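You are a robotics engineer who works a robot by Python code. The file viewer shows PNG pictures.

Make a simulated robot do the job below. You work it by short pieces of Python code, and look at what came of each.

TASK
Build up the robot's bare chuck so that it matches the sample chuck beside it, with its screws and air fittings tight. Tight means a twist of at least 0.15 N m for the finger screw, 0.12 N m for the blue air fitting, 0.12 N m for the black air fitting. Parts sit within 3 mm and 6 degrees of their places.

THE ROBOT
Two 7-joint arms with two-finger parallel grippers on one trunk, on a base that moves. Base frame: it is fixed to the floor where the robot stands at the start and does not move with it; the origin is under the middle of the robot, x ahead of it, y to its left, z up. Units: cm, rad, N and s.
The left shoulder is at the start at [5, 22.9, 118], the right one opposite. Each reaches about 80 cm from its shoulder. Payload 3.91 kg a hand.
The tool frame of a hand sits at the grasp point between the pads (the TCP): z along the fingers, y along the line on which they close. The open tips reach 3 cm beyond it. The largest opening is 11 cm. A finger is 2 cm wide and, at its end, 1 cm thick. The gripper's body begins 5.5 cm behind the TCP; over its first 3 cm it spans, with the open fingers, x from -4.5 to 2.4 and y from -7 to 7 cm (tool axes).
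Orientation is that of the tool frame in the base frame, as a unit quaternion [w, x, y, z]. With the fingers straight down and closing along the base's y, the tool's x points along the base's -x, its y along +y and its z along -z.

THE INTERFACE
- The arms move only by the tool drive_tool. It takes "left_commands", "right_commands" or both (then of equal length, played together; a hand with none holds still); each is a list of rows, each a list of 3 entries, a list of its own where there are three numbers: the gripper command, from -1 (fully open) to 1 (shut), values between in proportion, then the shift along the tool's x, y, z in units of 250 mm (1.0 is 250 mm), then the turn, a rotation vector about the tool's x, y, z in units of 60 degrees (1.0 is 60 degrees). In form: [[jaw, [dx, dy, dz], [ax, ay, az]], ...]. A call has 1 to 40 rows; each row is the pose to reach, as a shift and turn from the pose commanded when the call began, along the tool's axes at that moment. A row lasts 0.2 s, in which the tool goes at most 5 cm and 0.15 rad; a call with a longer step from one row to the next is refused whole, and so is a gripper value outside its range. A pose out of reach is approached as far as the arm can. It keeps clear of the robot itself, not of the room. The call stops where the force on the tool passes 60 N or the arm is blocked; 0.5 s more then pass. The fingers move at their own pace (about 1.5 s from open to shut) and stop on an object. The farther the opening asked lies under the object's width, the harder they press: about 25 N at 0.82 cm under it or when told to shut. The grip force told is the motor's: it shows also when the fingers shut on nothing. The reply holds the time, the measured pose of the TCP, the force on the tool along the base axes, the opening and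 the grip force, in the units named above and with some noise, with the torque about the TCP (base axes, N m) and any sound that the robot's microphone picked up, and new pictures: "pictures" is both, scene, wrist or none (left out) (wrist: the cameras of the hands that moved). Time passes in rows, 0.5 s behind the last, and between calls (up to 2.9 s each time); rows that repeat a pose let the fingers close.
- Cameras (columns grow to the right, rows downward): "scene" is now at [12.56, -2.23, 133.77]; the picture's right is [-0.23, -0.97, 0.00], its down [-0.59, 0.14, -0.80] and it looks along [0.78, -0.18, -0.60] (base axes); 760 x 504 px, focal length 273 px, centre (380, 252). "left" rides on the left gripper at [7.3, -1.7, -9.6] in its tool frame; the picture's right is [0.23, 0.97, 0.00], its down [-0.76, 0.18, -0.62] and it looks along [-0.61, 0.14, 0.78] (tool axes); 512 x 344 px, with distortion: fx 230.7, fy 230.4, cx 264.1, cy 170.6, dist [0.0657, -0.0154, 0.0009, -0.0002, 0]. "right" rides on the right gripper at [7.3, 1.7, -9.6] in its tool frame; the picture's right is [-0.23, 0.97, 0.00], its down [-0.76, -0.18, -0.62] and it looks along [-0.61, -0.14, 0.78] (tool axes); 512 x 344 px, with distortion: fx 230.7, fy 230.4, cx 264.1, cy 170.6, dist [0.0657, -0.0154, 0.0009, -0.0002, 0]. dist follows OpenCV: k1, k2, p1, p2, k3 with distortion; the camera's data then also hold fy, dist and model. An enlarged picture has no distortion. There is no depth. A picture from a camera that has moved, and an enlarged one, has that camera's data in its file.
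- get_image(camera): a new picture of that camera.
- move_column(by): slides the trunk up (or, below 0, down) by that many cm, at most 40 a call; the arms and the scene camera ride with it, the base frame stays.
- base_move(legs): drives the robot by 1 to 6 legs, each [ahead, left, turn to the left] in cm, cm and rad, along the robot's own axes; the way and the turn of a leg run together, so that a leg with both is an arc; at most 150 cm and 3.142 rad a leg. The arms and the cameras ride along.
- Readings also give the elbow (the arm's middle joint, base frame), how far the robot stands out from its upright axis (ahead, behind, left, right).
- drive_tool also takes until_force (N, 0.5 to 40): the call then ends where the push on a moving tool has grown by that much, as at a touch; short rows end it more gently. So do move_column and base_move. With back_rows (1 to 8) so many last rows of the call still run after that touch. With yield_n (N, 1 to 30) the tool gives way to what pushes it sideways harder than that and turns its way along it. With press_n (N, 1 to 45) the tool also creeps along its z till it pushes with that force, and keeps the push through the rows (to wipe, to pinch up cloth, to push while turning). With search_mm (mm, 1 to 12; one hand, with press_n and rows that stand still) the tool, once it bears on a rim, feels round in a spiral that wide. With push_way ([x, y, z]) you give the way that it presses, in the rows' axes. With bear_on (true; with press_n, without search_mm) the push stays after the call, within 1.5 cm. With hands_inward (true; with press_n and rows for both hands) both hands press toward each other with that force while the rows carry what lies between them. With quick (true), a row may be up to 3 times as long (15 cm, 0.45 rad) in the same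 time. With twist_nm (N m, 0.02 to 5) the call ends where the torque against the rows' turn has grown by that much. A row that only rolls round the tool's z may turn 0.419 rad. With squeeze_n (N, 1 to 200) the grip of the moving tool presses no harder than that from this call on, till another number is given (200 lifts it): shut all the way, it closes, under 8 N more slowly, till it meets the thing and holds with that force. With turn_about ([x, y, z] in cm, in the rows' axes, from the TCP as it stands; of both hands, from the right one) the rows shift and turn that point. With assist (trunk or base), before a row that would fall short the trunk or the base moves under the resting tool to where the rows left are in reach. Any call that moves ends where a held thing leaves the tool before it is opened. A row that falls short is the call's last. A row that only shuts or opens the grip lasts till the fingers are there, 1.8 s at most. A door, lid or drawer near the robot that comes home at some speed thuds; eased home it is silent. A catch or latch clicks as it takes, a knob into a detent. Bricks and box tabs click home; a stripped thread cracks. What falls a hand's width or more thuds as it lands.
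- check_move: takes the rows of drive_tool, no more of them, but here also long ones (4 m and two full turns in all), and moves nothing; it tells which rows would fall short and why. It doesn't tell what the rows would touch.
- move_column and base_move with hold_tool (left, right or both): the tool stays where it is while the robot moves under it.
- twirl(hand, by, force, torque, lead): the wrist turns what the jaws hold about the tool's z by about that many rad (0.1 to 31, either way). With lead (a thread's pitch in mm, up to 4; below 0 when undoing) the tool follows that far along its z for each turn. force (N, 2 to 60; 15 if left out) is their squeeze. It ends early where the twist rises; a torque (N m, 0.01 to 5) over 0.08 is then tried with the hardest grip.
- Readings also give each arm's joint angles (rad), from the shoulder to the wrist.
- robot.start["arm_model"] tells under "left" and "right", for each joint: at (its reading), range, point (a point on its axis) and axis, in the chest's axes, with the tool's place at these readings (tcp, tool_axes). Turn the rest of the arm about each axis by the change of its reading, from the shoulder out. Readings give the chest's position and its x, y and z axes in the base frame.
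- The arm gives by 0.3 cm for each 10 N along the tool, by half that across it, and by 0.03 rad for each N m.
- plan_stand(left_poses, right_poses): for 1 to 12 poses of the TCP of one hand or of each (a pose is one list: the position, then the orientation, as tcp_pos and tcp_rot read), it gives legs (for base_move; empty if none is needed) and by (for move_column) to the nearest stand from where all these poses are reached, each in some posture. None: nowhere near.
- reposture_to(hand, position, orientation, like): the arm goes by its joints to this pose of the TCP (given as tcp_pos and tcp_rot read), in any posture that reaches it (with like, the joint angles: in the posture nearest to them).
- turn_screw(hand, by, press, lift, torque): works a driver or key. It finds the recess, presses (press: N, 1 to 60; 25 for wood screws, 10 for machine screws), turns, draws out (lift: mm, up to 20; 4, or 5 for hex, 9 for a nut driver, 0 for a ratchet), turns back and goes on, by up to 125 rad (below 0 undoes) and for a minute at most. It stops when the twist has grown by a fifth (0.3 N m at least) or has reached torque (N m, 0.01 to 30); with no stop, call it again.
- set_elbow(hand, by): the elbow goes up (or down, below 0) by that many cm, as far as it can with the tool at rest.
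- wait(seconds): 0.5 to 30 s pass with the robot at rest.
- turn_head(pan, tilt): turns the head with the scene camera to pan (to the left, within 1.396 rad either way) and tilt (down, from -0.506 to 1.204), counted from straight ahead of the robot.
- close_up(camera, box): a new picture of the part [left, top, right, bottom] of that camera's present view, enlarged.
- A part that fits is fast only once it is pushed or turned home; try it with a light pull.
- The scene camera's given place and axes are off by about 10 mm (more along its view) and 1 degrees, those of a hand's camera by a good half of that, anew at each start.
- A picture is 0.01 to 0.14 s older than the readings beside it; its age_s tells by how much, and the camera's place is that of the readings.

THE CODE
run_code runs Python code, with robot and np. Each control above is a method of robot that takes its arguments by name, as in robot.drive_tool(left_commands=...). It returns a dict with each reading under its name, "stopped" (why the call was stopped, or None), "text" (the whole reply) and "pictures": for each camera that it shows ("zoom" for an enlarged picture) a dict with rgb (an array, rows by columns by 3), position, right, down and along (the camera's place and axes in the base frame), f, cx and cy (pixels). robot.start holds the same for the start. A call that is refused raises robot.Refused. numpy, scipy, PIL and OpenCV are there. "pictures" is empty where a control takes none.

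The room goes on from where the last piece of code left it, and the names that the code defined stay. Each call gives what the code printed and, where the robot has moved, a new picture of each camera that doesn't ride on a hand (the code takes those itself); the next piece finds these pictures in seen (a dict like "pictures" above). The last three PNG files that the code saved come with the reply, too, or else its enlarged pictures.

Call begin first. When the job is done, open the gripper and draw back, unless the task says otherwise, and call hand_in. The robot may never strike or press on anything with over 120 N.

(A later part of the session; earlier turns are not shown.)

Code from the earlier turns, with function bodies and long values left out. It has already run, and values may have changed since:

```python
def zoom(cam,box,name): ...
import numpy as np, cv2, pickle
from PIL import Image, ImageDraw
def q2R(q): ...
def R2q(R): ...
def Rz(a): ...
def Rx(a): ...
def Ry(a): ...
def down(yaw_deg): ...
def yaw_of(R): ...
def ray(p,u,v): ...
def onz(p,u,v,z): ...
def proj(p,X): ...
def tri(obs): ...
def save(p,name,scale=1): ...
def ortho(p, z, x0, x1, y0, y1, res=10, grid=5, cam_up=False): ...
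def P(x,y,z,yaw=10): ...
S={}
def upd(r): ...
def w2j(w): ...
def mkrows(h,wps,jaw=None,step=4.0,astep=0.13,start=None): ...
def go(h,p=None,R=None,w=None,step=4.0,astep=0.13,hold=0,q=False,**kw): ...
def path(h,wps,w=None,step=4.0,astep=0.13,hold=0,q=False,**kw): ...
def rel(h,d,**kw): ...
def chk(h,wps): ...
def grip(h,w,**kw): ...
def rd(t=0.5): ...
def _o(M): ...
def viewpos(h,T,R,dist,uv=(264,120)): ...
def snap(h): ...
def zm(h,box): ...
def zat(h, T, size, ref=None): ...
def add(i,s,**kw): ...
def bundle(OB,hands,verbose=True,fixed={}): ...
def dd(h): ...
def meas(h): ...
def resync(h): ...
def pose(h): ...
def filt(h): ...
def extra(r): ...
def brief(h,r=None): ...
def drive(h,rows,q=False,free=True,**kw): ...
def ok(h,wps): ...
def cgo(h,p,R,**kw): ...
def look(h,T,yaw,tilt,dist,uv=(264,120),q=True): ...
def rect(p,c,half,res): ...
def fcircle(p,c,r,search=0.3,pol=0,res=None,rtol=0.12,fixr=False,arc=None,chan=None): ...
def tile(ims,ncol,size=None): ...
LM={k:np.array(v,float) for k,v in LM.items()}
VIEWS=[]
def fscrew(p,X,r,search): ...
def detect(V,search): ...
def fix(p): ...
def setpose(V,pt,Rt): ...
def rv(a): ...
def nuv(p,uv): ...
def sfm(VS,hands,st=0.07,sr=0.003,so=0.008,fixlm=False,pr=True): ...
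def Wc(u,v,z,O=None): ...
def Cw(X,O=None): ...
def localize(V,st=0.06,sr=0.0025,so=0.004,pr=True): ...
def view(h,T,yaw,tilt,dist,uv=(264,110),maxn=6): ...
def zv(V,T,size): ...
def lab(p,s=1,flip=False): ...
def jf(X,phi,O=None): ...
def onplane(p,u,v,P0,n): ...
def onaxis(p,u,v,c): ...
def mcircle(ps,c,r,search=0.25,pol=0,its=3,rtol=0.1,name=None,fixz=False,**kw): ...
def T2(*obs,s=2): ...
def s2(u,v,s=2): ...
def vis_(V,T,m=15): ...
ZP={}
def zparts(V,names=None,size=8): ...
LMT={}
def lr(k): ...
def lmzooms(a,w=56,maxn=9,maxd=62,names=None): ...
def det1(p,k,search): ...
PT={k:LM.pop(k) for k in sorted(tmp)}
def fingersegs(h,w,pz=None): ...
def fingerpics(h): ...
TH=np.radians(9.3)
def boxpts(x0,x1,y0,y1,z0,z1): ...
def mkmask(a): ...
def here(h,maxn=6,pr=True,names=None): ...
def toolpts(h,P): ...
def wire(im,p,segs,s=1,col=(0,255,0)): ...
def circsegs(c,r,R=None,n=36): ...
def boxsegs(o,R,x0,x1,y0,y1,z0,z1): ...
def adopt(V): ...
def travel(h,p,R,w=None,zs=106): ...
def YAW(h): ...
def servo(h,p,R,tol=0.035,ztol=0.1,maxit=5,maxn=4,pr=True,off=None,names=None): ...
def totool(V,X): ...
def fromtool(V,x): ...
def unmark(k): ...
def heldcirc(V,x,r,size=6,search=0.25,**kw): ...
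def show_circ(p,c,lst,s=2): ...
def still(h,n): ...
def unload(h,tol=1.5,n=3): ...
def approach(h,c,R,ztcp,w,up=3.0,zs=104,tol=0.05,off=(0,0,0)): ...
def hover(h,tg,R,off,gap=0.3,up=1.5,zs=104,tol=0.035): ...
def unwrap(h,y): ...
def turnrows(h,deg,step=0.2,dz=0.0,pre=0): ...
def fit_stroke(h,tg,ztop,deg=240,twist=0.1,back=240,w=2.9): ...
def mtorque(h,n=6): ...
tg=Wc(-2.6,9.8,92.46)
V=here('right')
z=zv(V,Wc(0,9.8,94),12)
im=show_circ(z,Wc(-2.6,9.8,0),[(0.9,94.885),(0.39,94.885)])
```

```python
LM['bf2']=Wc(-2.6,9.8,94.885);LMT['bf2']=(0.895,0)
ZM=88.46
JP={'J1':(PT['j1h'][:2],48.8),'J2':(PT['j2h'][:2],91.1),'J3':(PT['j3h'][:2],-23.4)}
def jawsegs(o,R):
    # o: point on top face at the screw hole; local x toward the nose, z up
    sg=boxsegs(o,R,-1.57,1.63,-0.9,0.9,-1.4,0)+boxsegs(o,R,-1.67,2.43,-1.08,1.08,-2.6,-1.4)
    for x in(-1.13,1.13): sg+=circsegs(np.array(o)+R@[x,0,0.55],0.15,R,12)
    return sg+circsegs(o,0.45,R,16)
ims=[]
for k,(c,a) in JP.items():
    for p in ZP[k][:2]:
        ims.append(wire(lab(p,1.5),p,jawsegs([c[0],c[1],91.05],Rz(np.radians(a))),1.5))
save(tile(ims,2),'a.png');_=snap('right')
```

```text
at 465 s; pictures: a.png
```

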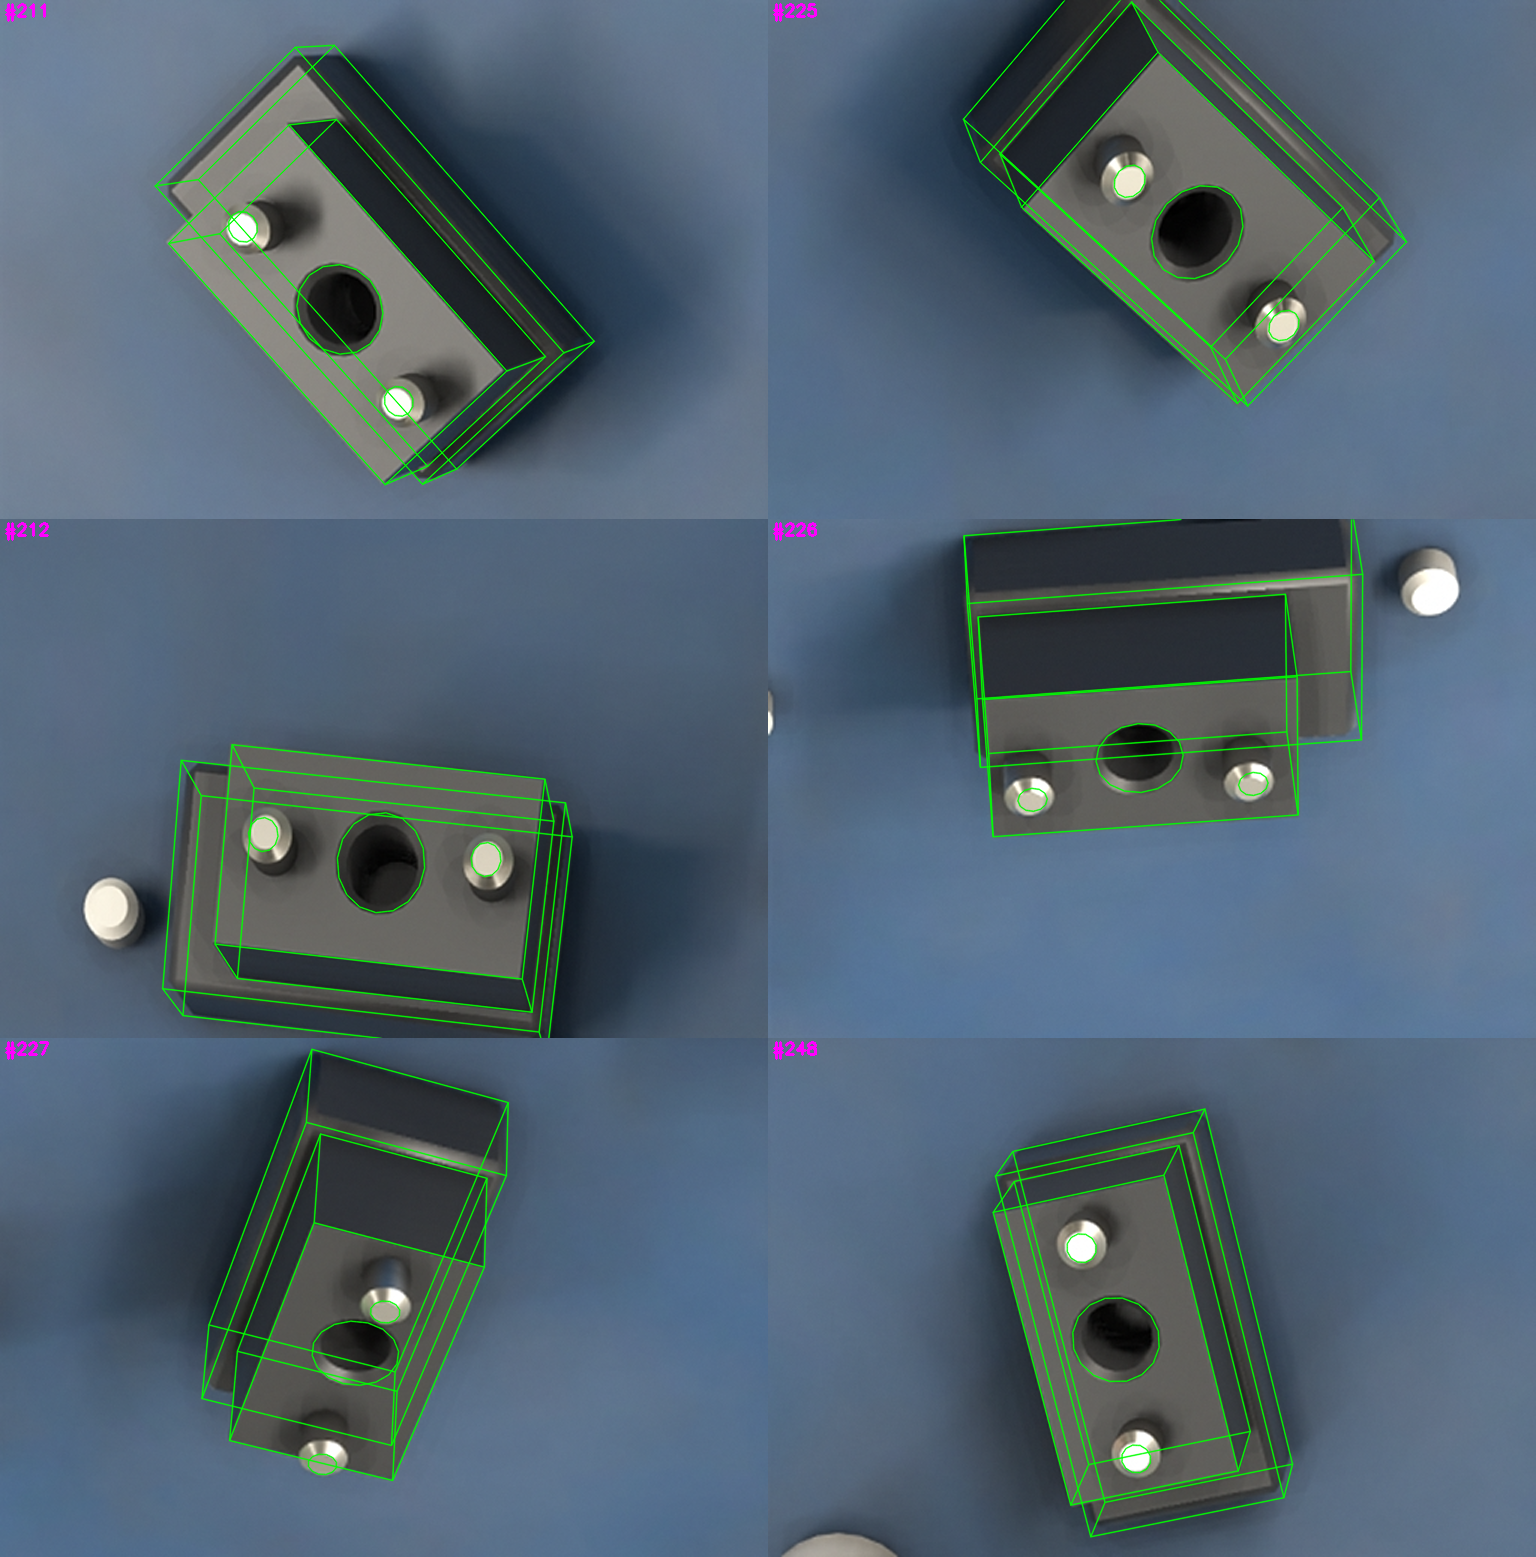

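```python
def jaw_pick(k,sgn):
    c,a=JP[k];R=down(a-180 if sgn>0 else a)   # tool x = sgn * nose
    hc=np.array([c[0],c[1],91.05])
    V=approach('right',hc,R,92.9,3.2,up=2.6,zs=103,tol=0.06)
    z0=zv(V,hc,8);im0=wire(lab(z0,1.5),z0,jawsegs(hc,Rz(np.radians(a))),1.5)
    x0=totool(V,hc);print('before',x0)
    grip('right',0)
    V=here('right',maxn=4);adopt(V)
    x1,z1=heldcirc(V,totool(V,hc),0.45,search=0.15)
    rel('right',[0,0,3],step=0.6,free=False,until_force=12)
    V=here('right',maxn=4);adopt(V)
    x2,z2=heldcirc(V,x1,0.45,size=8,search=0.15)
    Rj=np.diag([sgn,-sgn,-1.])
    xh=np.array([x2[0],0,x2[2]])
    im=wire(lab(z2,1.5),z2,jawsegs(fromtool(V,xh),V['true'][1]@Rj),1.5)
    save(tile([im0,im],2),'a.png')
    return xh,Rj
xh,Rj=jaw_pick('J1',1)
```

```text
servo ['t1', 't2', 't3', 'B3'] err mm [-0.69 -0.88 -2.06] deg [0.22 0.02 0.1 ] sd [0.09 0.06 0.06]
 servo ['t1', 't2', 't3', 'M1'] err mm [-0.64  0.28  0.24] deg [0.26 0.05 0.07] sd [0.03 0.04 0.07]
 servo ['t1', 't2', 't3', 'M1'] err mm [-0.64  0.24  0.1 ] deg [0.29 0.01 0.1 ] sd [0.03 0.04 0.07]
 servo ['t1', 't2', 't3', 'M1'] err mm [-0.67  0.55 -0.94] deg [-0.21 -0.12 -0.43] sd [0.04 0.05 0.08]
 servo ['t1', 't2', 't3', 'M1'] err mm [ 0.15 -0.27 -0.16] deg [-0.37  0.03  0.1 ] sd [0.05 0.05 0.08]
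before [-0.02   0.036  1.866]
right p=[ 65.23 -25.67  92.81] cmd=[ 65.1  -25.7   92.92] yaw=-131.2 tilt=[ 0.3 -0.1] F=[0.1, 0.1, -0.4] T=[-0.01, 0.02, -0.01] w=0.0 g=18.6 stop=None
loc right ['t1', 't2', 't3', 'M1'] true-cmd mm [ 0.03  0.11 -0.11] deg [-0.15  0.06 -0.  ] sd [0.04 0.04 0.07] max 0.16
 held [-0.01  -0.159  1.855] r 0.476 inl 0.18
right p=[ 64.99 -25.68  95.85] cmd=[ 65.1  -25.69  95.9 ] yaw=-131.2 tilt=[ 0.3 -0.1] F=[-0.5, 0.9, 0.6] T=[0.0, 0.01, 0.02] w=0.0 g=18.6 stop=None
loc right ['t1', 't2', 't3', 'B3'] true-cmd mm [-0.25  0.2  -0.92] deg [ 0.13 -0.1   0.02] sd [0.11 0.09 0.07] max 2.76
 held [ 0.083 -0.296  1.856] r 0.445 inl 0.39
at 474 s; pictures: scene, a.png
```

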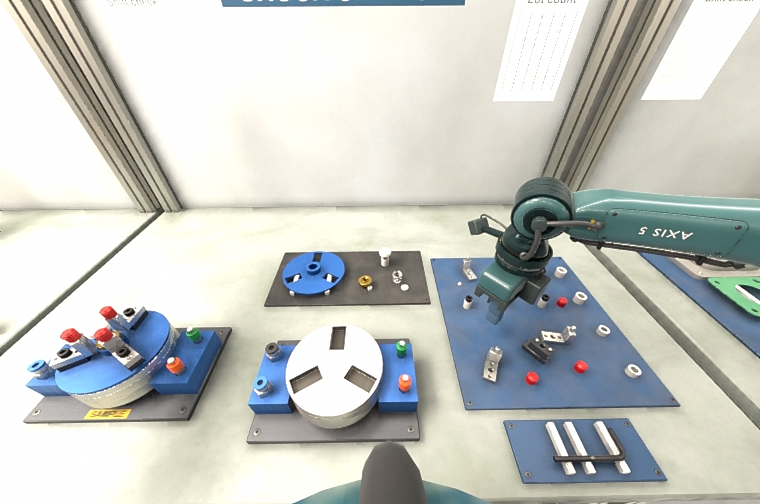

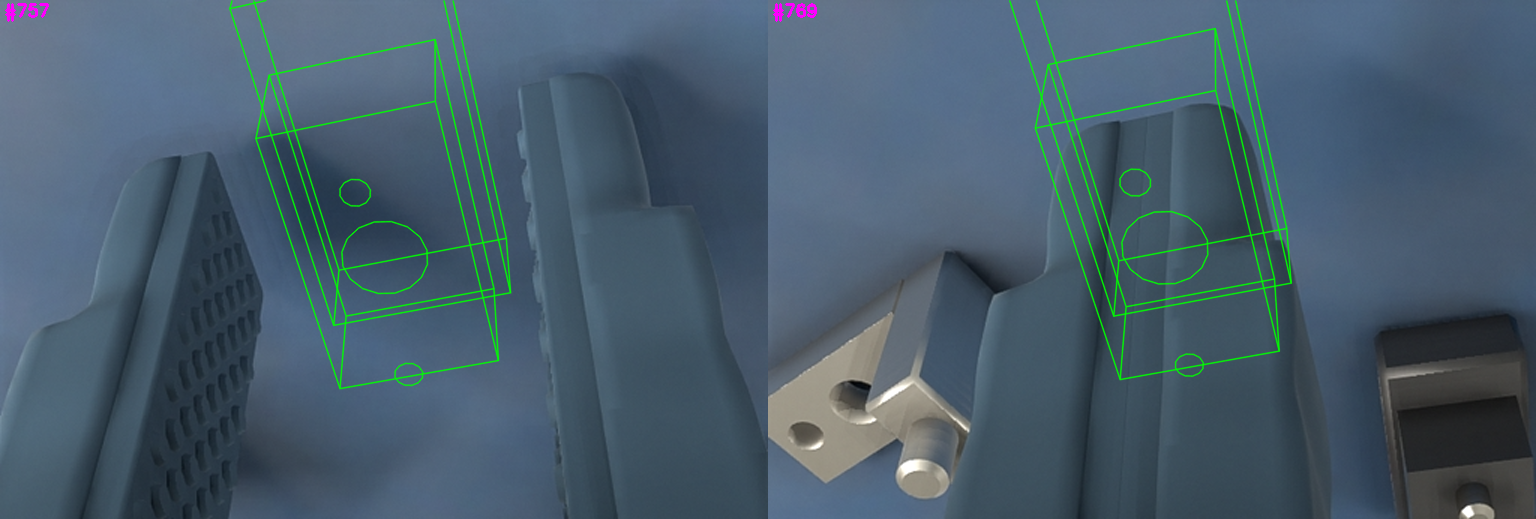

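```python
ims=[lab(V_['a']) for V_ in VIEWS[-8:]]
save(tile(ims,3),'a.png')
for V_ in VIEWS[-8:]: print(V_['a']['id'],V_['true'][0])
sc=snap('scene');zs=zm('scene',[430,250,680,415]);save(zs,'b.png',1.5)
```

```text
723 [ 51.029   5.666 102.888]
732 [ 65.18  -25.644  95.706]
737 [ 65.175 -25.76   92.876]
742 [ 65.175 -25.756  92.89 ]
747 [ 65.178 -25.786  92.994]
752 [ 65.096 -25.705  92.916]
758 [ 65.099 -25.694  92.905]
764 [ 65.074 -25.674  95.812]
at 474 s; pictures: a.png, b.png
```

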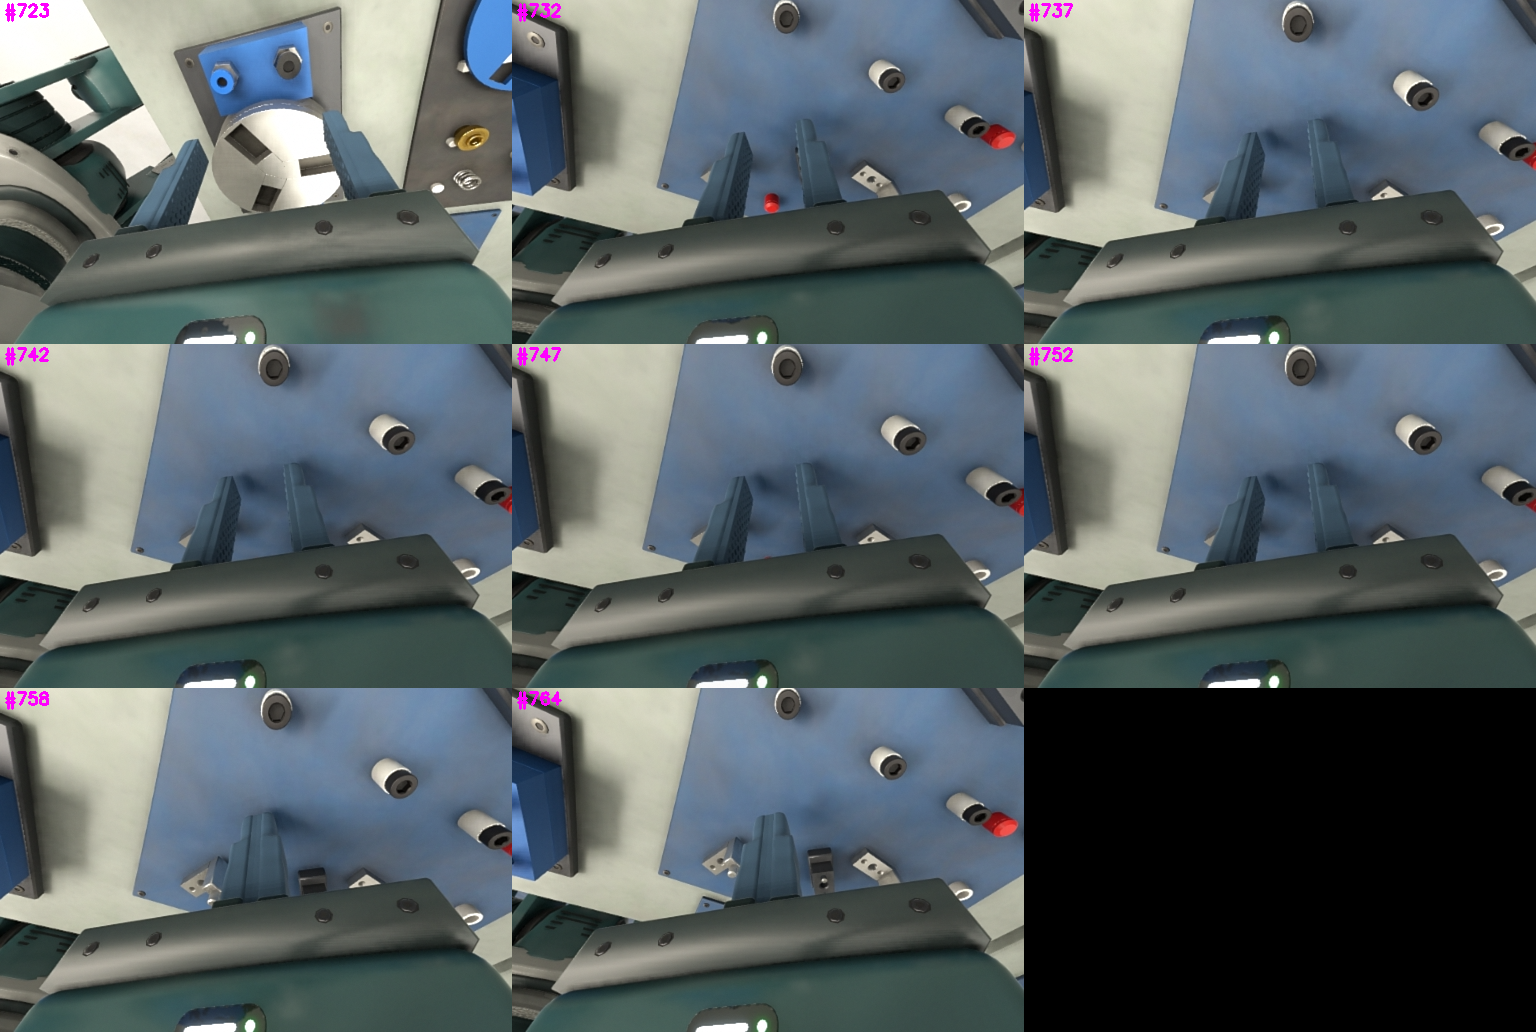

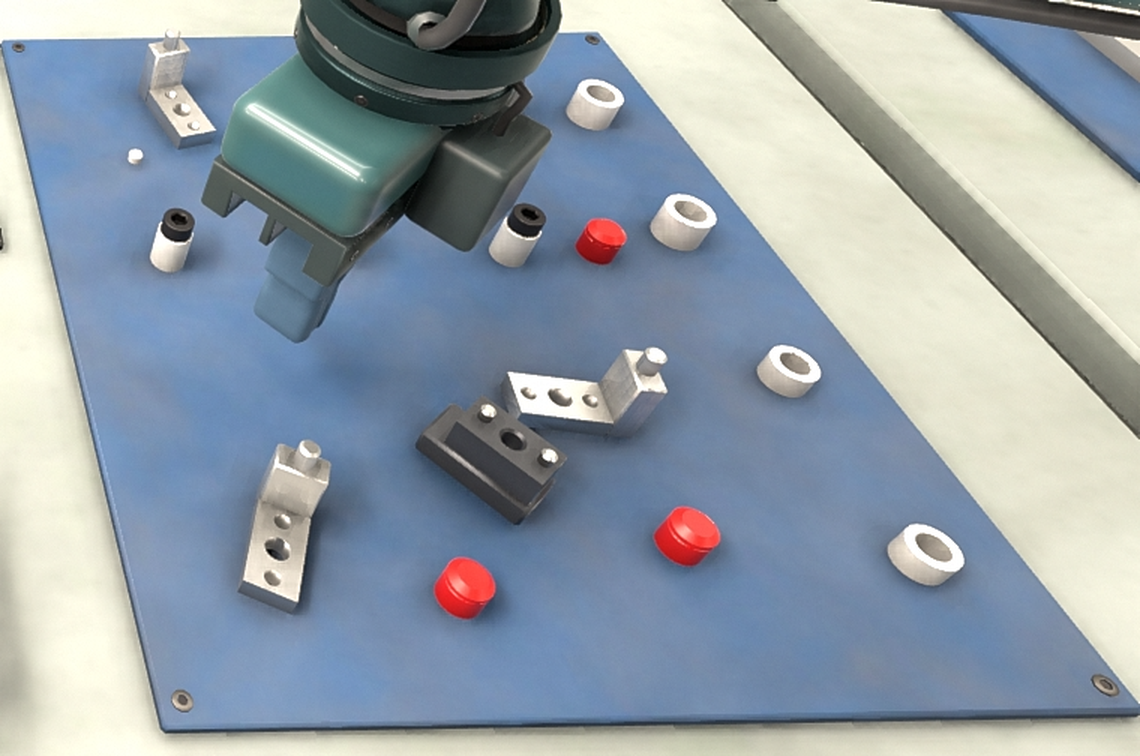

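```python
rel('right',[0,0,4],q=True)
grip('right',8,q=True)
V=view('right',[62,-32.3,90.5],-131,18,21,uv=(264,110));adopt(V)
z=zv(V,[62,-32.3,90.5],10);save(lab(z,2),'a.png');save(V['a'],'b.png',1.5)
```

```text
loc right ['t3', 'r1', 'r2', 'r3', 'M1', 'B4'] true-cmd mm [1.5  1.94 0.22] deg [-0.02 -0.21  0.12] sd [0.13 0.09 0.05] max 0.08
at 477 s; pictures: scene, a.png, b.png
```

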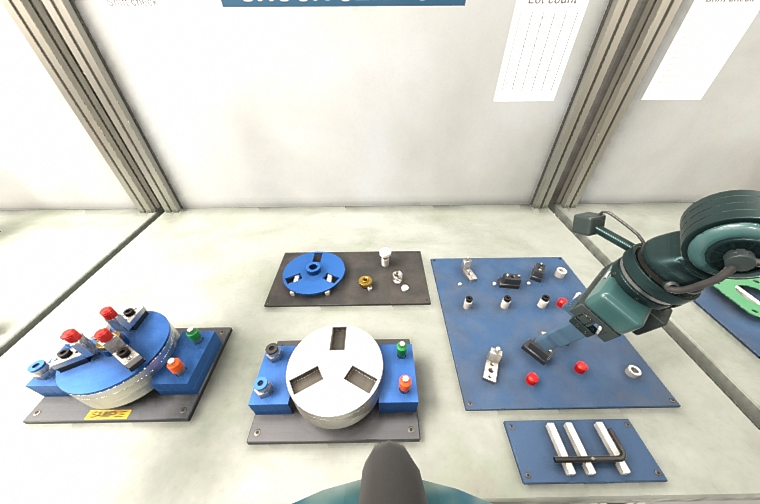

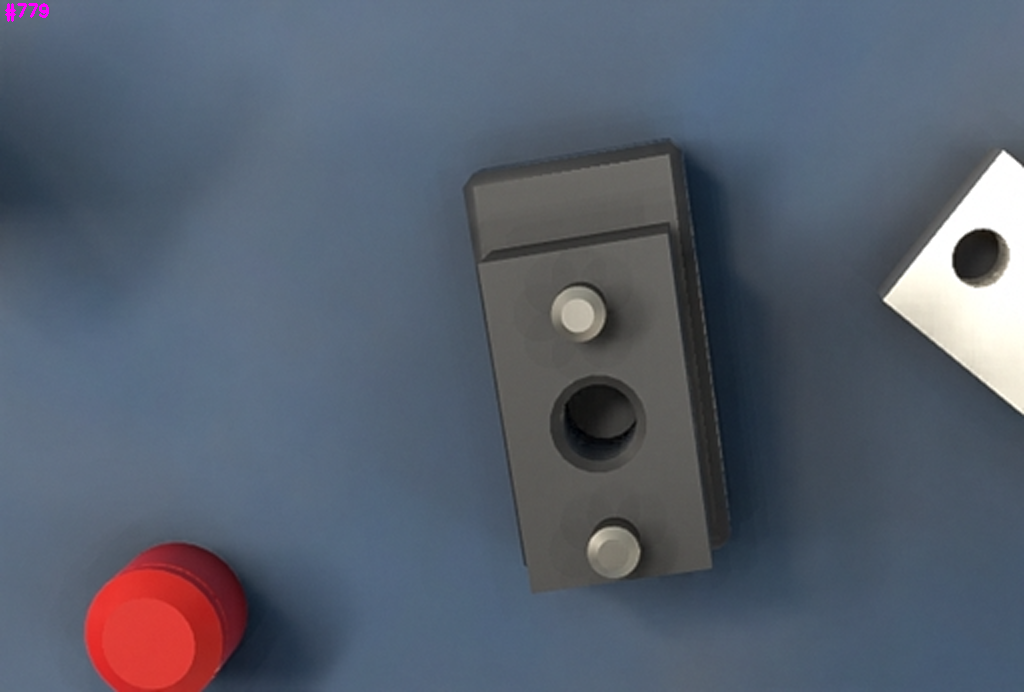

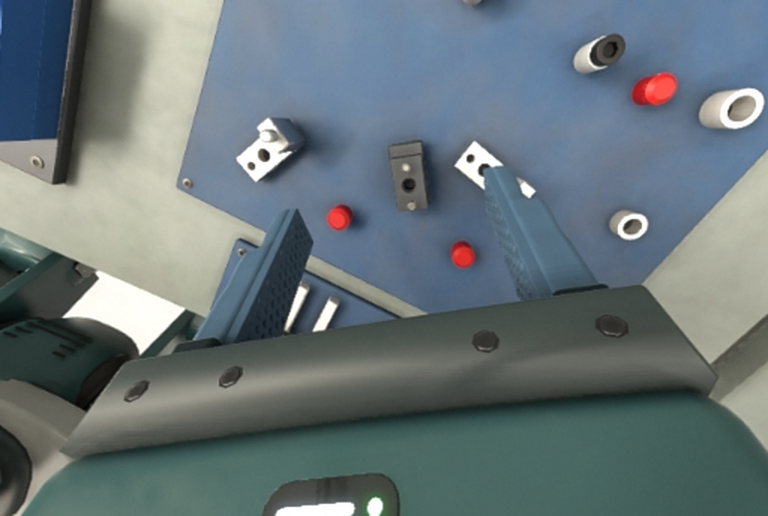

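```python
cs=[onz(z,*s2(*uv),91.05) for uv in [(479,263),(669,233),(713,569),(532,592)]]
hc=onz(z,*s2(598,423),91.05);o=fcircle(z,hc,0.45,0.1,0,rtol=0.07);print(hc,o['X'],o['r'],o['inl'])
d=cs[0]+cs[1]-cs[2]-cs[3];a=np.degrees(np.arctan2(d[1],d[0]));print(a,np.mean(cs,0))
JP['J1']=(o['X'][:2],a)
print('F2 hole',onz(z,*s2(981,258),89.38),PT['f2o'])
def present(V,X,r,size=7,search=0.2,tol=0.08,mininl=0.55):
    z=zv(V,X,size);o=fcircle(z,X,r,search,0,res=min(160,50/r),rtol=0.07)
    good=o is not None and o['inl']>mininl and np.linalg.norm(o['X']-X)<tol
    if o is not None: print(' present?',(o['X']-X).round(3),'r %.3f inl %.2f'%(o['r'],o['inl']))
    if not good:
        save(z,'a.png',2);save(V['a'],'b.png',1.5); raise Exception('part not where expected')
    return z
def approach(h,c,R,ztcp,w,up=3.0,zs=104,tol=0.06,off=(0,0,0),check=None):
    off=np.array(off,float);p=np.array([c[0],c[1],ztcp])
    travel(h,p+[0,0,up]-R@off,R,w=w,zs=zs)
    V=servo(h,p+[0,0,up],R,tol=0.15,ztol=0.3,off=off)
    if check: present(V,*check)
    r=go(h,p-R@off,R,step=0.6,q=True,hold=1,free=False,until_force=4)
    if r['stopped']: raise Exception('touched on the way down')
    V=servo(h,p,R,tol=tol,off=off)
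    if check: present(V,*check)
    return V
def jaw_pick(k,sgn):
    c,a=JP[k];R=down(a-180 if sgn>0 else a)   # tool x = sgn * nose
    hc=np.array([c[0],c[1],91.05])
    V=approach('right',hc,R,92.9,3.2,up=2.6,zs=100,tol=0.07,check=(hc,0.45))
    z0=zv(V,hc,8);im0=wire(lab(z0,1.5),z0,jawsegs(hc,Rz(np.radians(a))),1.5)
    x0=totool(V,hc);print('before',x0)
    grip('right',0)
    V=here('right',maxn=4);adopt(V)
    x1,z1=heldcirc(V,totool(V,hc),0.45,search=0.15)
    rel('right',[0,0,3],step=0.6,free=False,until_force=12)
    V=here('right',maxn=4);adopt(V)
    x2,z2=heldcirc(V,x1,0.45,size=8,search=0.15)
    Rj=np.diag([sgn,-sgn,-1.])
    xh=np.array([x2[0],0,x2[2]])
    im=wire(lab(z2,1.5),z2,jawsegs(fromtool(V,xh),V['true'][1]@Rj),1.5)
    save(tile([im0,im],2),'a.png')
    return xh,Rj
xh,Rj=jaw_pick('J1',1)
```

```text
[ 61.999 -33.414  91.05 ] [ 61.99  -33.418  91.05 ] 0.46449589854746826 1.0
45.864287728124204 [ 62.034 -33.391  91.05 ]
F2 hole [ 65.362 -35.559  89.38 ] [ 65.358 -35.562  89.391]
 servo ['r1', 'r3', 'M1', 'K2'] err mm [ 1.87  0.96 -0.05] deg [ 0.18 -0.28  0.14] sd [0.08 0.07 0.03]
 servo ['r1', 'r3', 'M1', 'K2'] err mm [-0.04  0.47 -0.43] deg [ 0.18 -0.22  0.1 ] sd [0.08 0.06 0.03]
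 present? [-0.034 -0.01   0.   ] r 0.442 inl 0.74
 servo ['M1', 'K2', 'K1'] err mm [ 0.11  0.75 -0.62] deg [ 0.02  0.19 -0.4 ] sd [0.12 0.19 0.28]
 servo ['M1', 'K2', 'K1'] err mm [ 0.28 -0.17  0.36] deg [0.14 0.24 0.1 ] sd [0.12 0.19 0.27]
 present? [-0.03   0.009  0.   ] r 0.449 inl 0.71
before [0.005 0.024 1.814]
right p=[ 61.88 -33.48  92.9 ] cmd=[ 61.96 -33.4   92.86] yaw=-134.4 tilt=[-0.1 -0.3] F=[0.7, -0.1, -0.3] T=[0.01, 0.01, -0.03] w=1.77 g=25.1 stop=None
loc right ['r1', 'M1', 'K2', 'K1'] true-cmd mm [ 0.05 -0.13  0.05] deg [ 0.06  0.   -0.04] sd [0.1  0.07 0.15] max 0.03
 held [-0.013  0.011  1.819] r 0.447 inl 0.71
right p=[ 62.16 -33.49  95.9 ] cmd=[ 61.97 -33.41  95.87] yaw=-134.4 tilt=[-0.1 -0.3] F=[0.0, -0.3, -1.6] T=[-0.01, 0.0, 0.01] w=1.77 g=24.7 stop=None
loc right ['r1', 'r3', 'M1', 'K2'] true-cmd mm [1.79 0.02 0.05] deg [ 0.01  0.01 -0.03] sd [0.08 0.07 0.03] max 0.03
 held [-0.01   0.037  1.819] r 0.438 inl 0.75
at 484 s; pictures: scene, a.png
```

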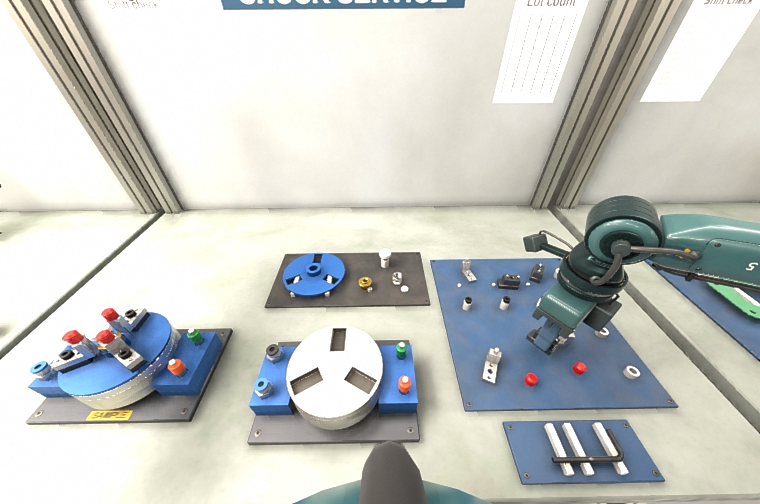

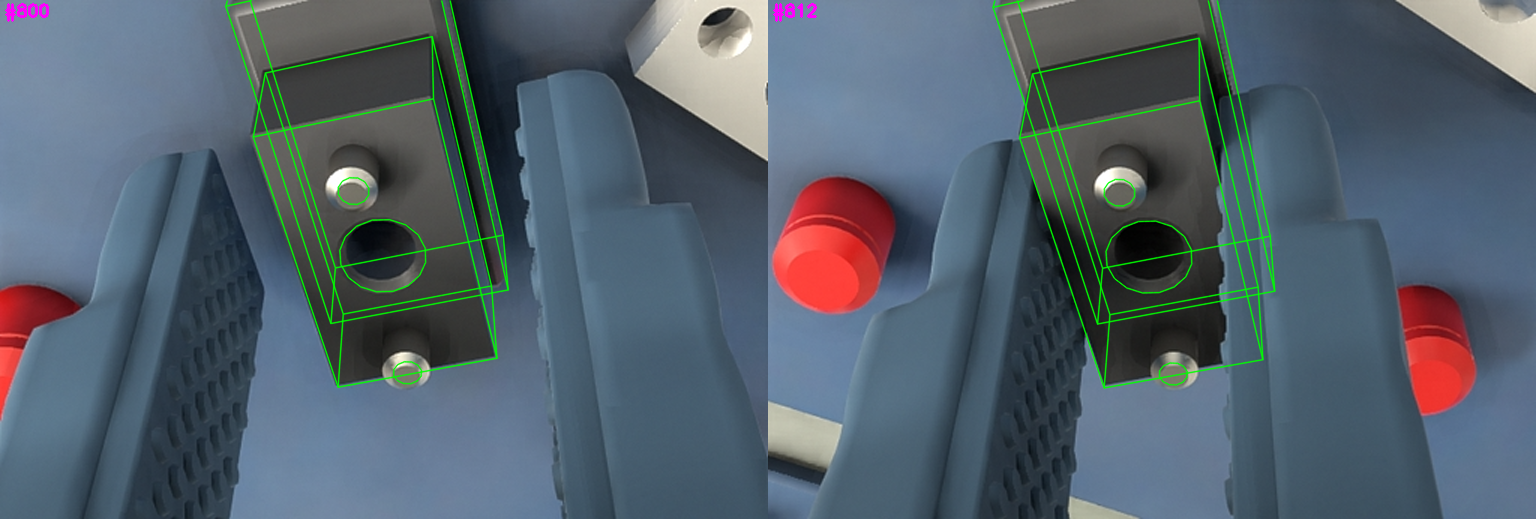

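```python
ZC=94.67
def Jw(phi,r,t,z): 
    q=Rz(np.radians(phi))@[r,t,0]; return Wc(q[0],q[1],z)
def jaw_hover(phi,xh,Rj):
    sgn=Rj[0,0];nose=9.3+phi+180
    R=down(nose-180 if sgn>0 else nose)
    off=xh+[0,0,2.6];tg=Jw(phi,4.67,0,ZC)
    V=hover('right',tg,R,off,gap=0.25,zs=103)
    z=zv(V,tg+[0,0,1],9);im=wire(lab(z,2),z,jawsegs(fromtool(V,xh),V['true'][1]@Rj),2)
    wire(im,z,boxsegs(Jw(phi,0,0,ZC),Rz(TH+np.radians(phi)),2.2,6.4,-1.12,1.12,0,0),2,(255,0,0));save(im,'a.png')
    sc=snap('scene');zs=zat('scene',tg+[0,0,1],12,sc);save(zs,'b.png')
    return V
xh[0]=0
V=jaw_hover(240,xh,Rj)
```

```text
big tracking error [-0.429 -0.148  0.021]
 servo ['B3', 'M1'] err mm [ 3.29  0.74 -1.07] deg [-0.13  0.15 -0.01] sd [0.37 0.2  0.4 ]
 servo ['B3', 'M1'] err mm [-0.67  0.31 -0.13] deg [-0.06  0.11 -0.01] sd [0.33 0.18 0.37]
 servo ['B3', 'M1'] err mm [0.35 0.53 0.08] deg [ 0.11 -0.12 -0.48] sd [0.34 0.17 0.4 ]
 servo ['B3', 'M1'] err mm [-0.15  0.32 -0.22] deg [ 0.02 -0.08 -0.07] sd [0.32 0.17 0.38]
 servo ['B3', 'M1'] err mm [ 0.28  0.56 -0.08] deg [ 0.01 -0.06 -0.01] sd [0.31 0.16 0.37]
 servo ['B3', 'M1'] err mm [-0.34  0.36 -0.16] deg [ 0.07 -0.1  -0.05] sd [0.32 0.17 0.38]
 servo ['B3', 'M1'] err mm [-0.53  0.32  0.11] deg [-0.04  0.02  0.04] sd [0.32 0.17 0.38]
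 servo ['B3', 'M1'] err mm [-0.7   0.24 -0.25] deg [-0.01  0.05  0.05] sd [0.31 0.17 0.37]
at 493 s; pictures: scene, a.png, b.png
```

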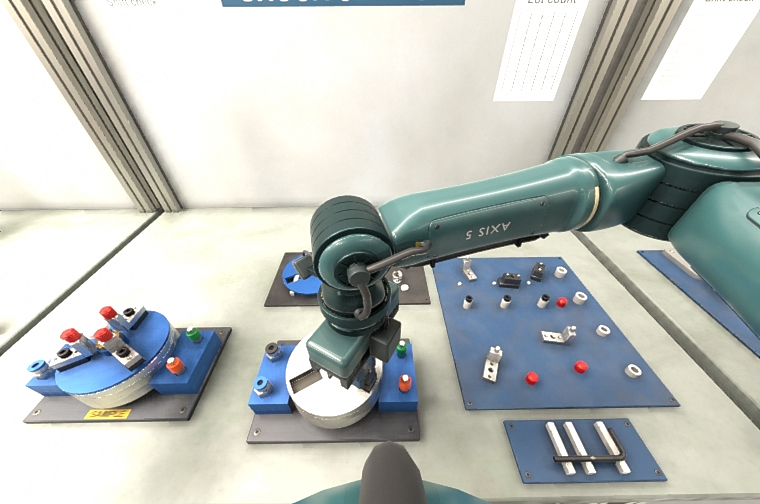

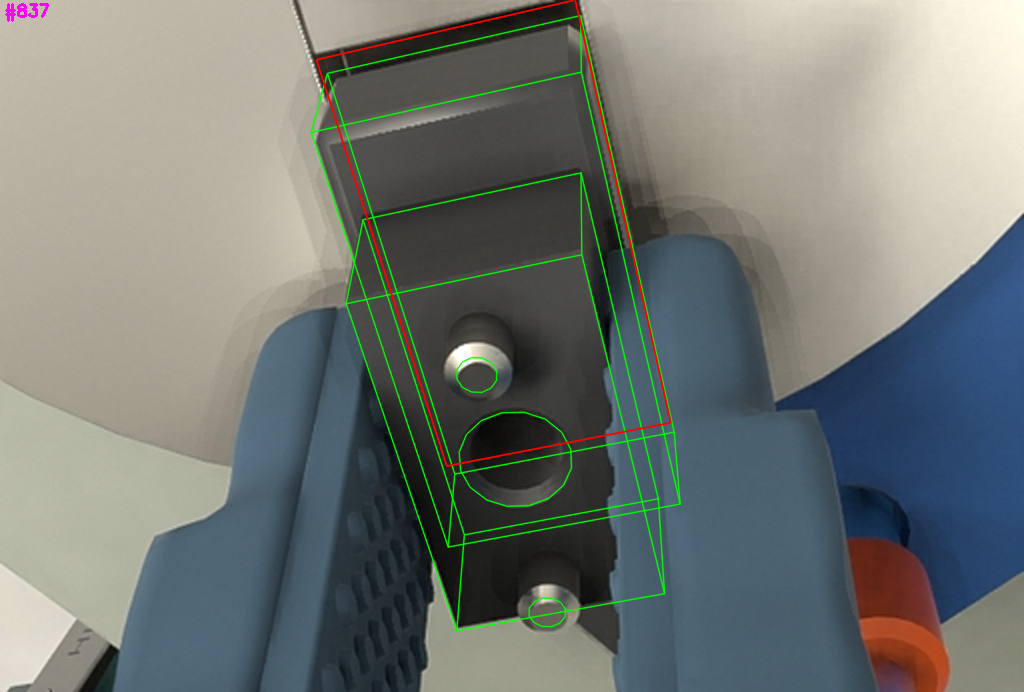

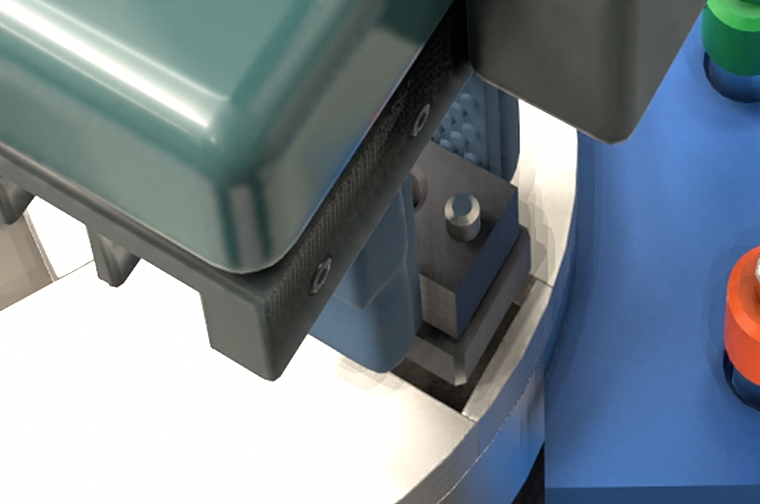

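```python
def jaw_insert(phi,xh,Rj):
    r=rel('right',[0,0,-1.8],step=0.12,free=False,until_force=6)
    r=drive('right',still('right',5),press_n=6)
    V=here('right',maxn=4)
    top=fromtool(V,xh);print('top',jf(top,phi))
    if top[2]>96.2: 
        z=zv(V,top,9);save(z,'a.png',2);print('NOT SEATED');return False
    unload('right')
    grip('right',3.0,q=True)
    V=here('right',maxn=4);adopt(V)
    z=zv(V,top,9);im=wire(lab(z,2),z,jawsegs(Jw(phi,4.67,0,96.07),Rz(TH+np.radians(phi+180))),2);save(im,'a.png')
    rel('right',[0,0,6],step=1.0,q=True)
    return True
jaw_insert(240,xh,Rj)
```

```text
right p=[50.5  -5.61 97.84] cmd=[50.5  -5.61 97.84] yaw=-110.6 tilt=[ 0.1 -0.1] F=[-0.4, -0.4, 0.0] T=[-0.01, -0.01, 0.02] w=1.77 g=25.1 stop=stopped in row 15 (right hand): the force on the tool changed by as much as was asked; the commanded pose now lies on the row's line, as far along as the tool got | stopped in row 15 (right hand): the force on the tool changed by as much as was asked; the commanded pose now lies on the row's line, as far along as the tool got
right p=[50.5  -5.6  97.84] cmd=[50.5  -5.6  97.84] yaw=-110.6 tilt=[ 0.  -0.3] F=[0.6, -1.7, 4.4] T=[-0.04, -0.04, -0.02] w=1.77 g=25.3 stop=None
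loc right ['B3'] true-cmd mm [0.2  0.02 0.04] deg [ 0.   -0.02  0.01] sd [0.3  0.4  0.53] max 0.00
top [ 4.647 -0.042 96.025]
 unloaded [ 0.22 -0.13 -0.22]
loc right ['B3', 'B4'] true-cmd mm [0.24 0.08 0.14] deg [ 0.   -0.07 -0.04] sd [0.28 0.21 0.17] max 0.00
at 501 s; pictures: scene, a.png
```

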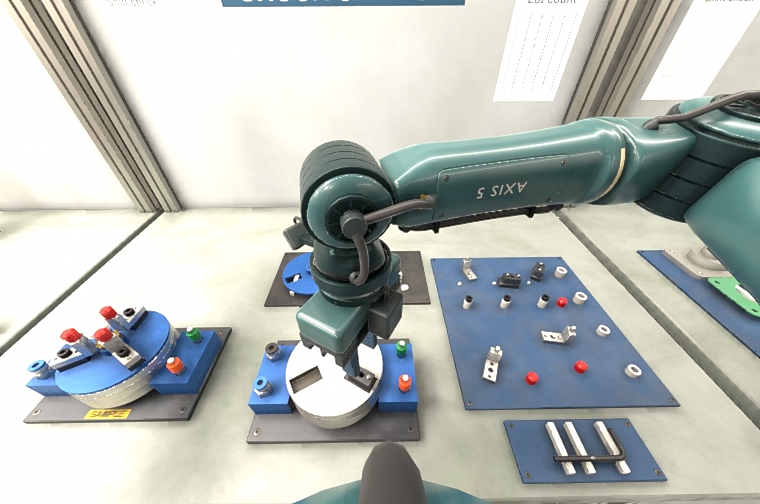

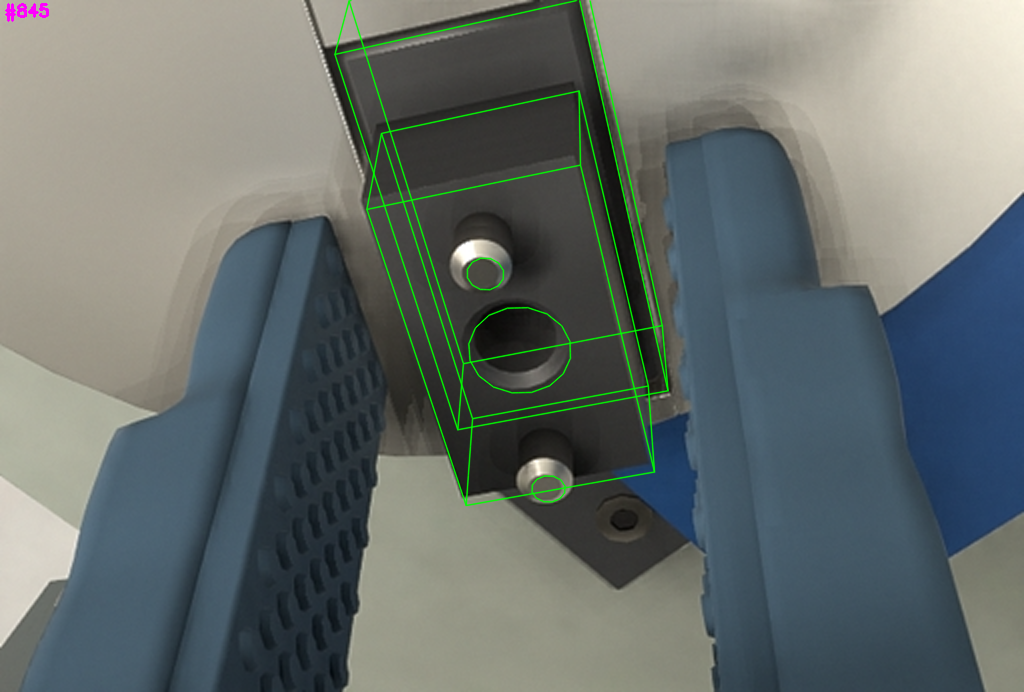

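```python
xh,Rj=jaw_pick('J2',1)
Image.open('a.png').save('c.png')
if 1.7<S['right_grip_width']<1.85:
    V=jaw_hover(0,xh,Rj)
```

```text
servo ['t2', 'r3', 'r2', 'K3'] err mm [ 0.42 -1.14  1.8 ] deg [-0.16 -0.46  0.24] sd [0.06 0.06 0.11]
 present? [-0.008 -0.033  0.   ] r 0.443 inl 0.67
 servo ['t2', 'r2'] err mm [-0.49  0.88 -0.35] deg [-0.02  0.07 -0.26] sd [0.25 0.16 0.44]
 servo ['t2', 'r2'] err mm [-0.43  0.77 -0.44] deg [-0.03  0.09 -0.26] sd [0.25 0.16 0.43]
 servo ['t2'] err mm [-0.56 -0.6   0.46] deg [-0.01  0.07 -0.08] sd [0.35 0.26 0.5 ]
 servo ['t2'] err mm [-0.25  0.49  0.98] deg [-0.    0.04 -0.05] sd [0.34 0.25 0.48]
 present? [0.018 0.017 0.   ] r 0.448 inl 0.72
before [ 0.05  -0.025  1.752]
right p=[ 78.24 -32.36  92.95] cmd=[ 78.29 -32.23  92.8 ] yaw=-89.0 tilt=[-0.2 -0.4] F=[0.3, -0.8, -0.5] T=[0.03, 0.04, 0.02] w=1.8 g=24.9 stop=None
loc right ['t2'] true-cmd mm [-0.25 -0.34  0.55] deg [ 0.   -0.   -0.01] sd [0.33 0.25 0.48] max 0.00
 held [0.105 0.012 1.807] r 0.446 inl 0.76
right p=[ 78.25 -32.29  95.89] cmd=[ 78.26 -32.26  95.86] yaw=-89.0 tilt=[-0.1 -0.2] F=[-0.2, 0.0, -1.0] T=[-0.02, 0.01, 0.02] w=1.78 g=24.9 stop=None
loc right ['t2', 'r2', 'K3'] true-cmd mm [-0.27  0.18  0.6 ] deg [-0.04 -0.17 -0.26] sd [0.17 0.1  0.3 ] max 0.07
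 held [0.107 0.012 1.807] r 0.447 inl 0.69
 servo ['kf2', 'B2', 'B3', 'M1'] err mm [1.26 1.58 1.49] deg [0.21 0.07 0.02] sd [0.06 0.1  0.07]
 servo ['kf2', 'B2', 'B3', 'M1'] err mm [-0.23  0.37 -0.26] deg [0.25 0.01 0.04] sd [0.06 0.1  0.07]
 servo ['kf2', 'B2', 'B3', 'C1'] err mm [-0.34 -0.06 -0.29] deg [-0.31 -0.05  0.02] sd [0.05 0.06 0.05]
at 517 s; pictures: scene, c.png, a.png, b.png
```

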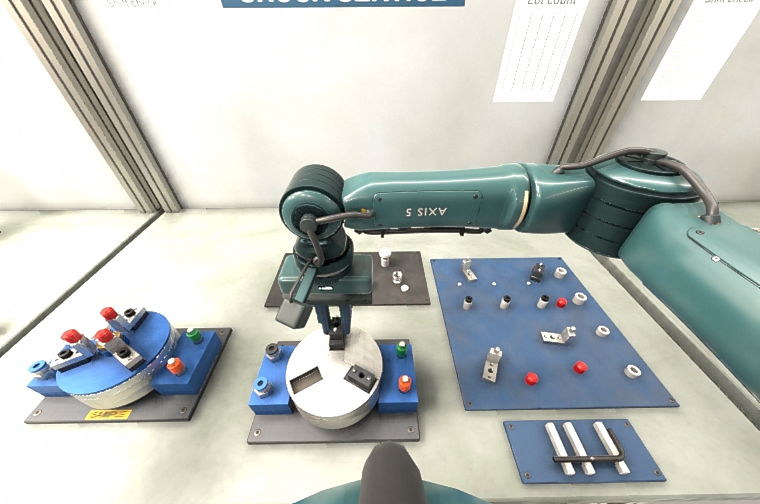

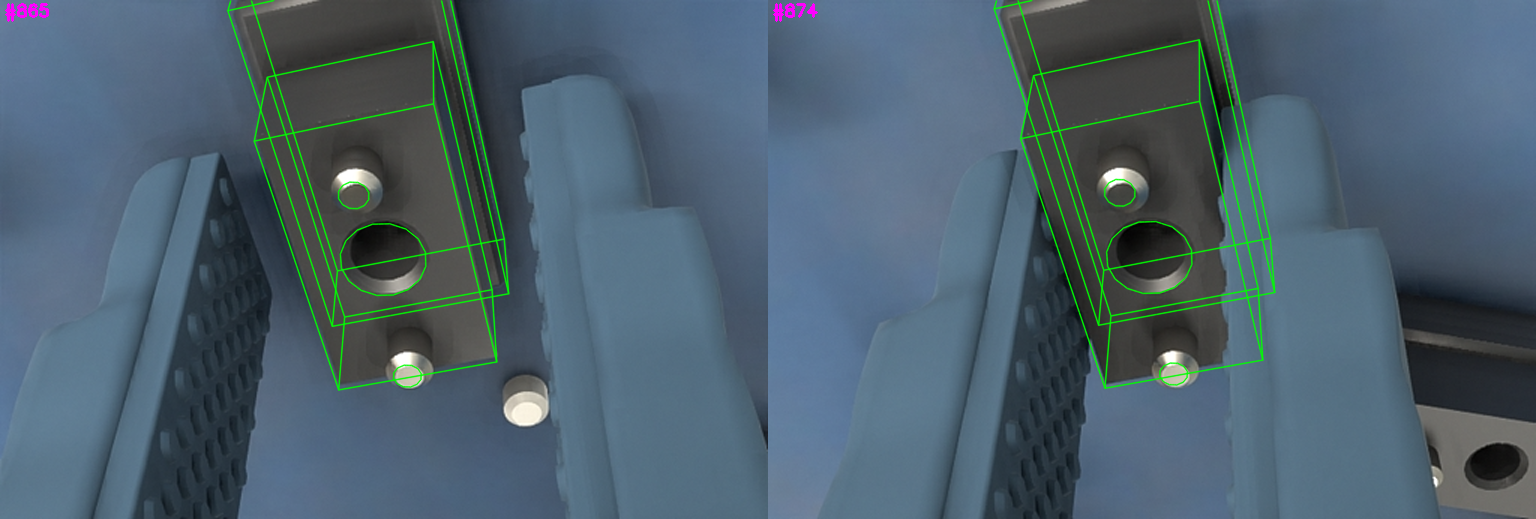

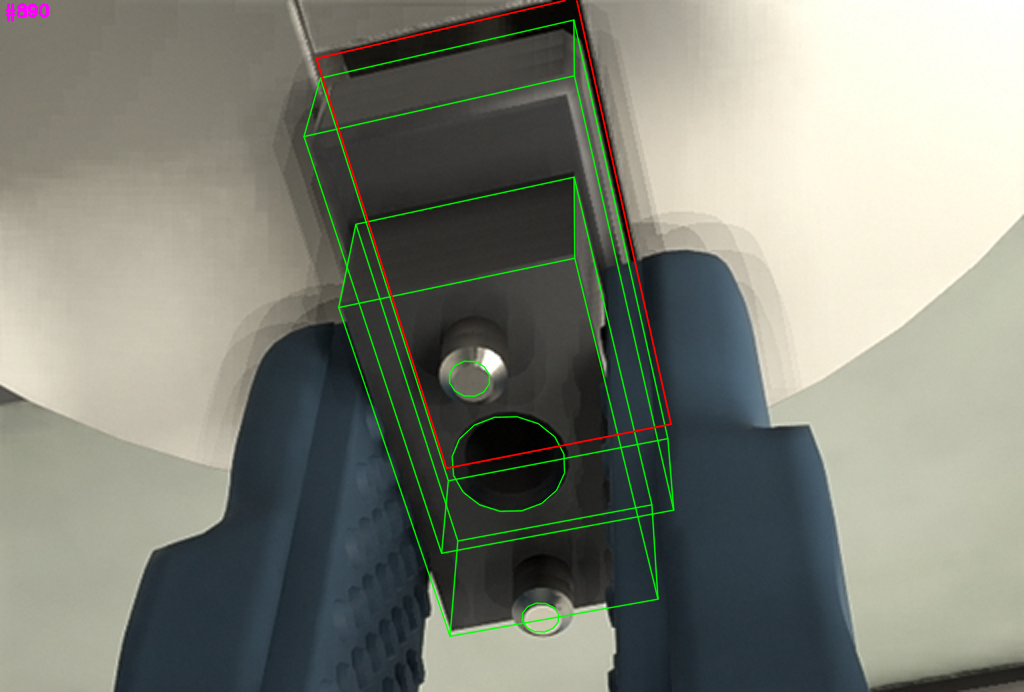

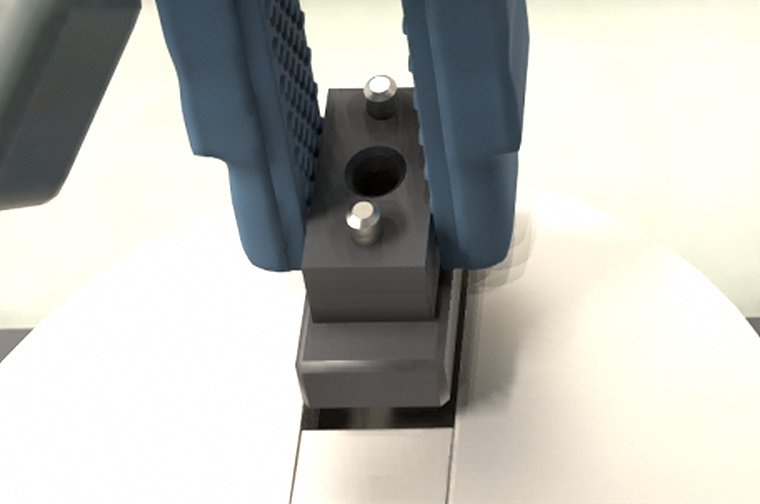

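```python
if jaw_insert(0,xh,Rj):
    Image.open('a.png').save('d.png')
    xh,Rj=jaw_pick('J3',-1)
    Image.open('a.png').save('c.png')
    if 1.7<S['right_grip_width']<1.85:
        V=jaw_hover(120,xh,Rj)
```

```text
right p=[57.08 -0.41 99.12] cmd=[57.08 -0.41 99.12] yaw=9.3 tilt=[ 0.2 -0.2] F=[-0.1, 0.5, 0.5] T=[-0.03, -0.05, 0.0] w=1.78 g=24.8 stop=stopped in row 6 (right hand): the force on the tool changed by as much as was asked; the commanded pose now lies on the row's line, as far along as the tool got | stopped in row 6 (right hand): the force on the tool changed by as much as was asked; the commanded pose now lies on the row's line, as far along as the tool got
right p=[56.97 -0.46 98.63] cmd=[56.97 -0.46 98.63] yaw=9.3 tilt=[0.1 0.1] F=[-1.9, -2.8, 0.4] T=[-0.13, 0.07, -0.03] w=1.78 g=24.4 stop=None
loc right ['kf2', 'B2', 'B3', 'C1'] true-cmd mm [-0.17  0.1  -0.04] deg [0.01 0.06 0.03] sd [0.05 0.06 0.05] max 0.05
top [ 4.699  0.041 96.819]
NOT SEATED
at 520 s; pictures: scene, a.png
```

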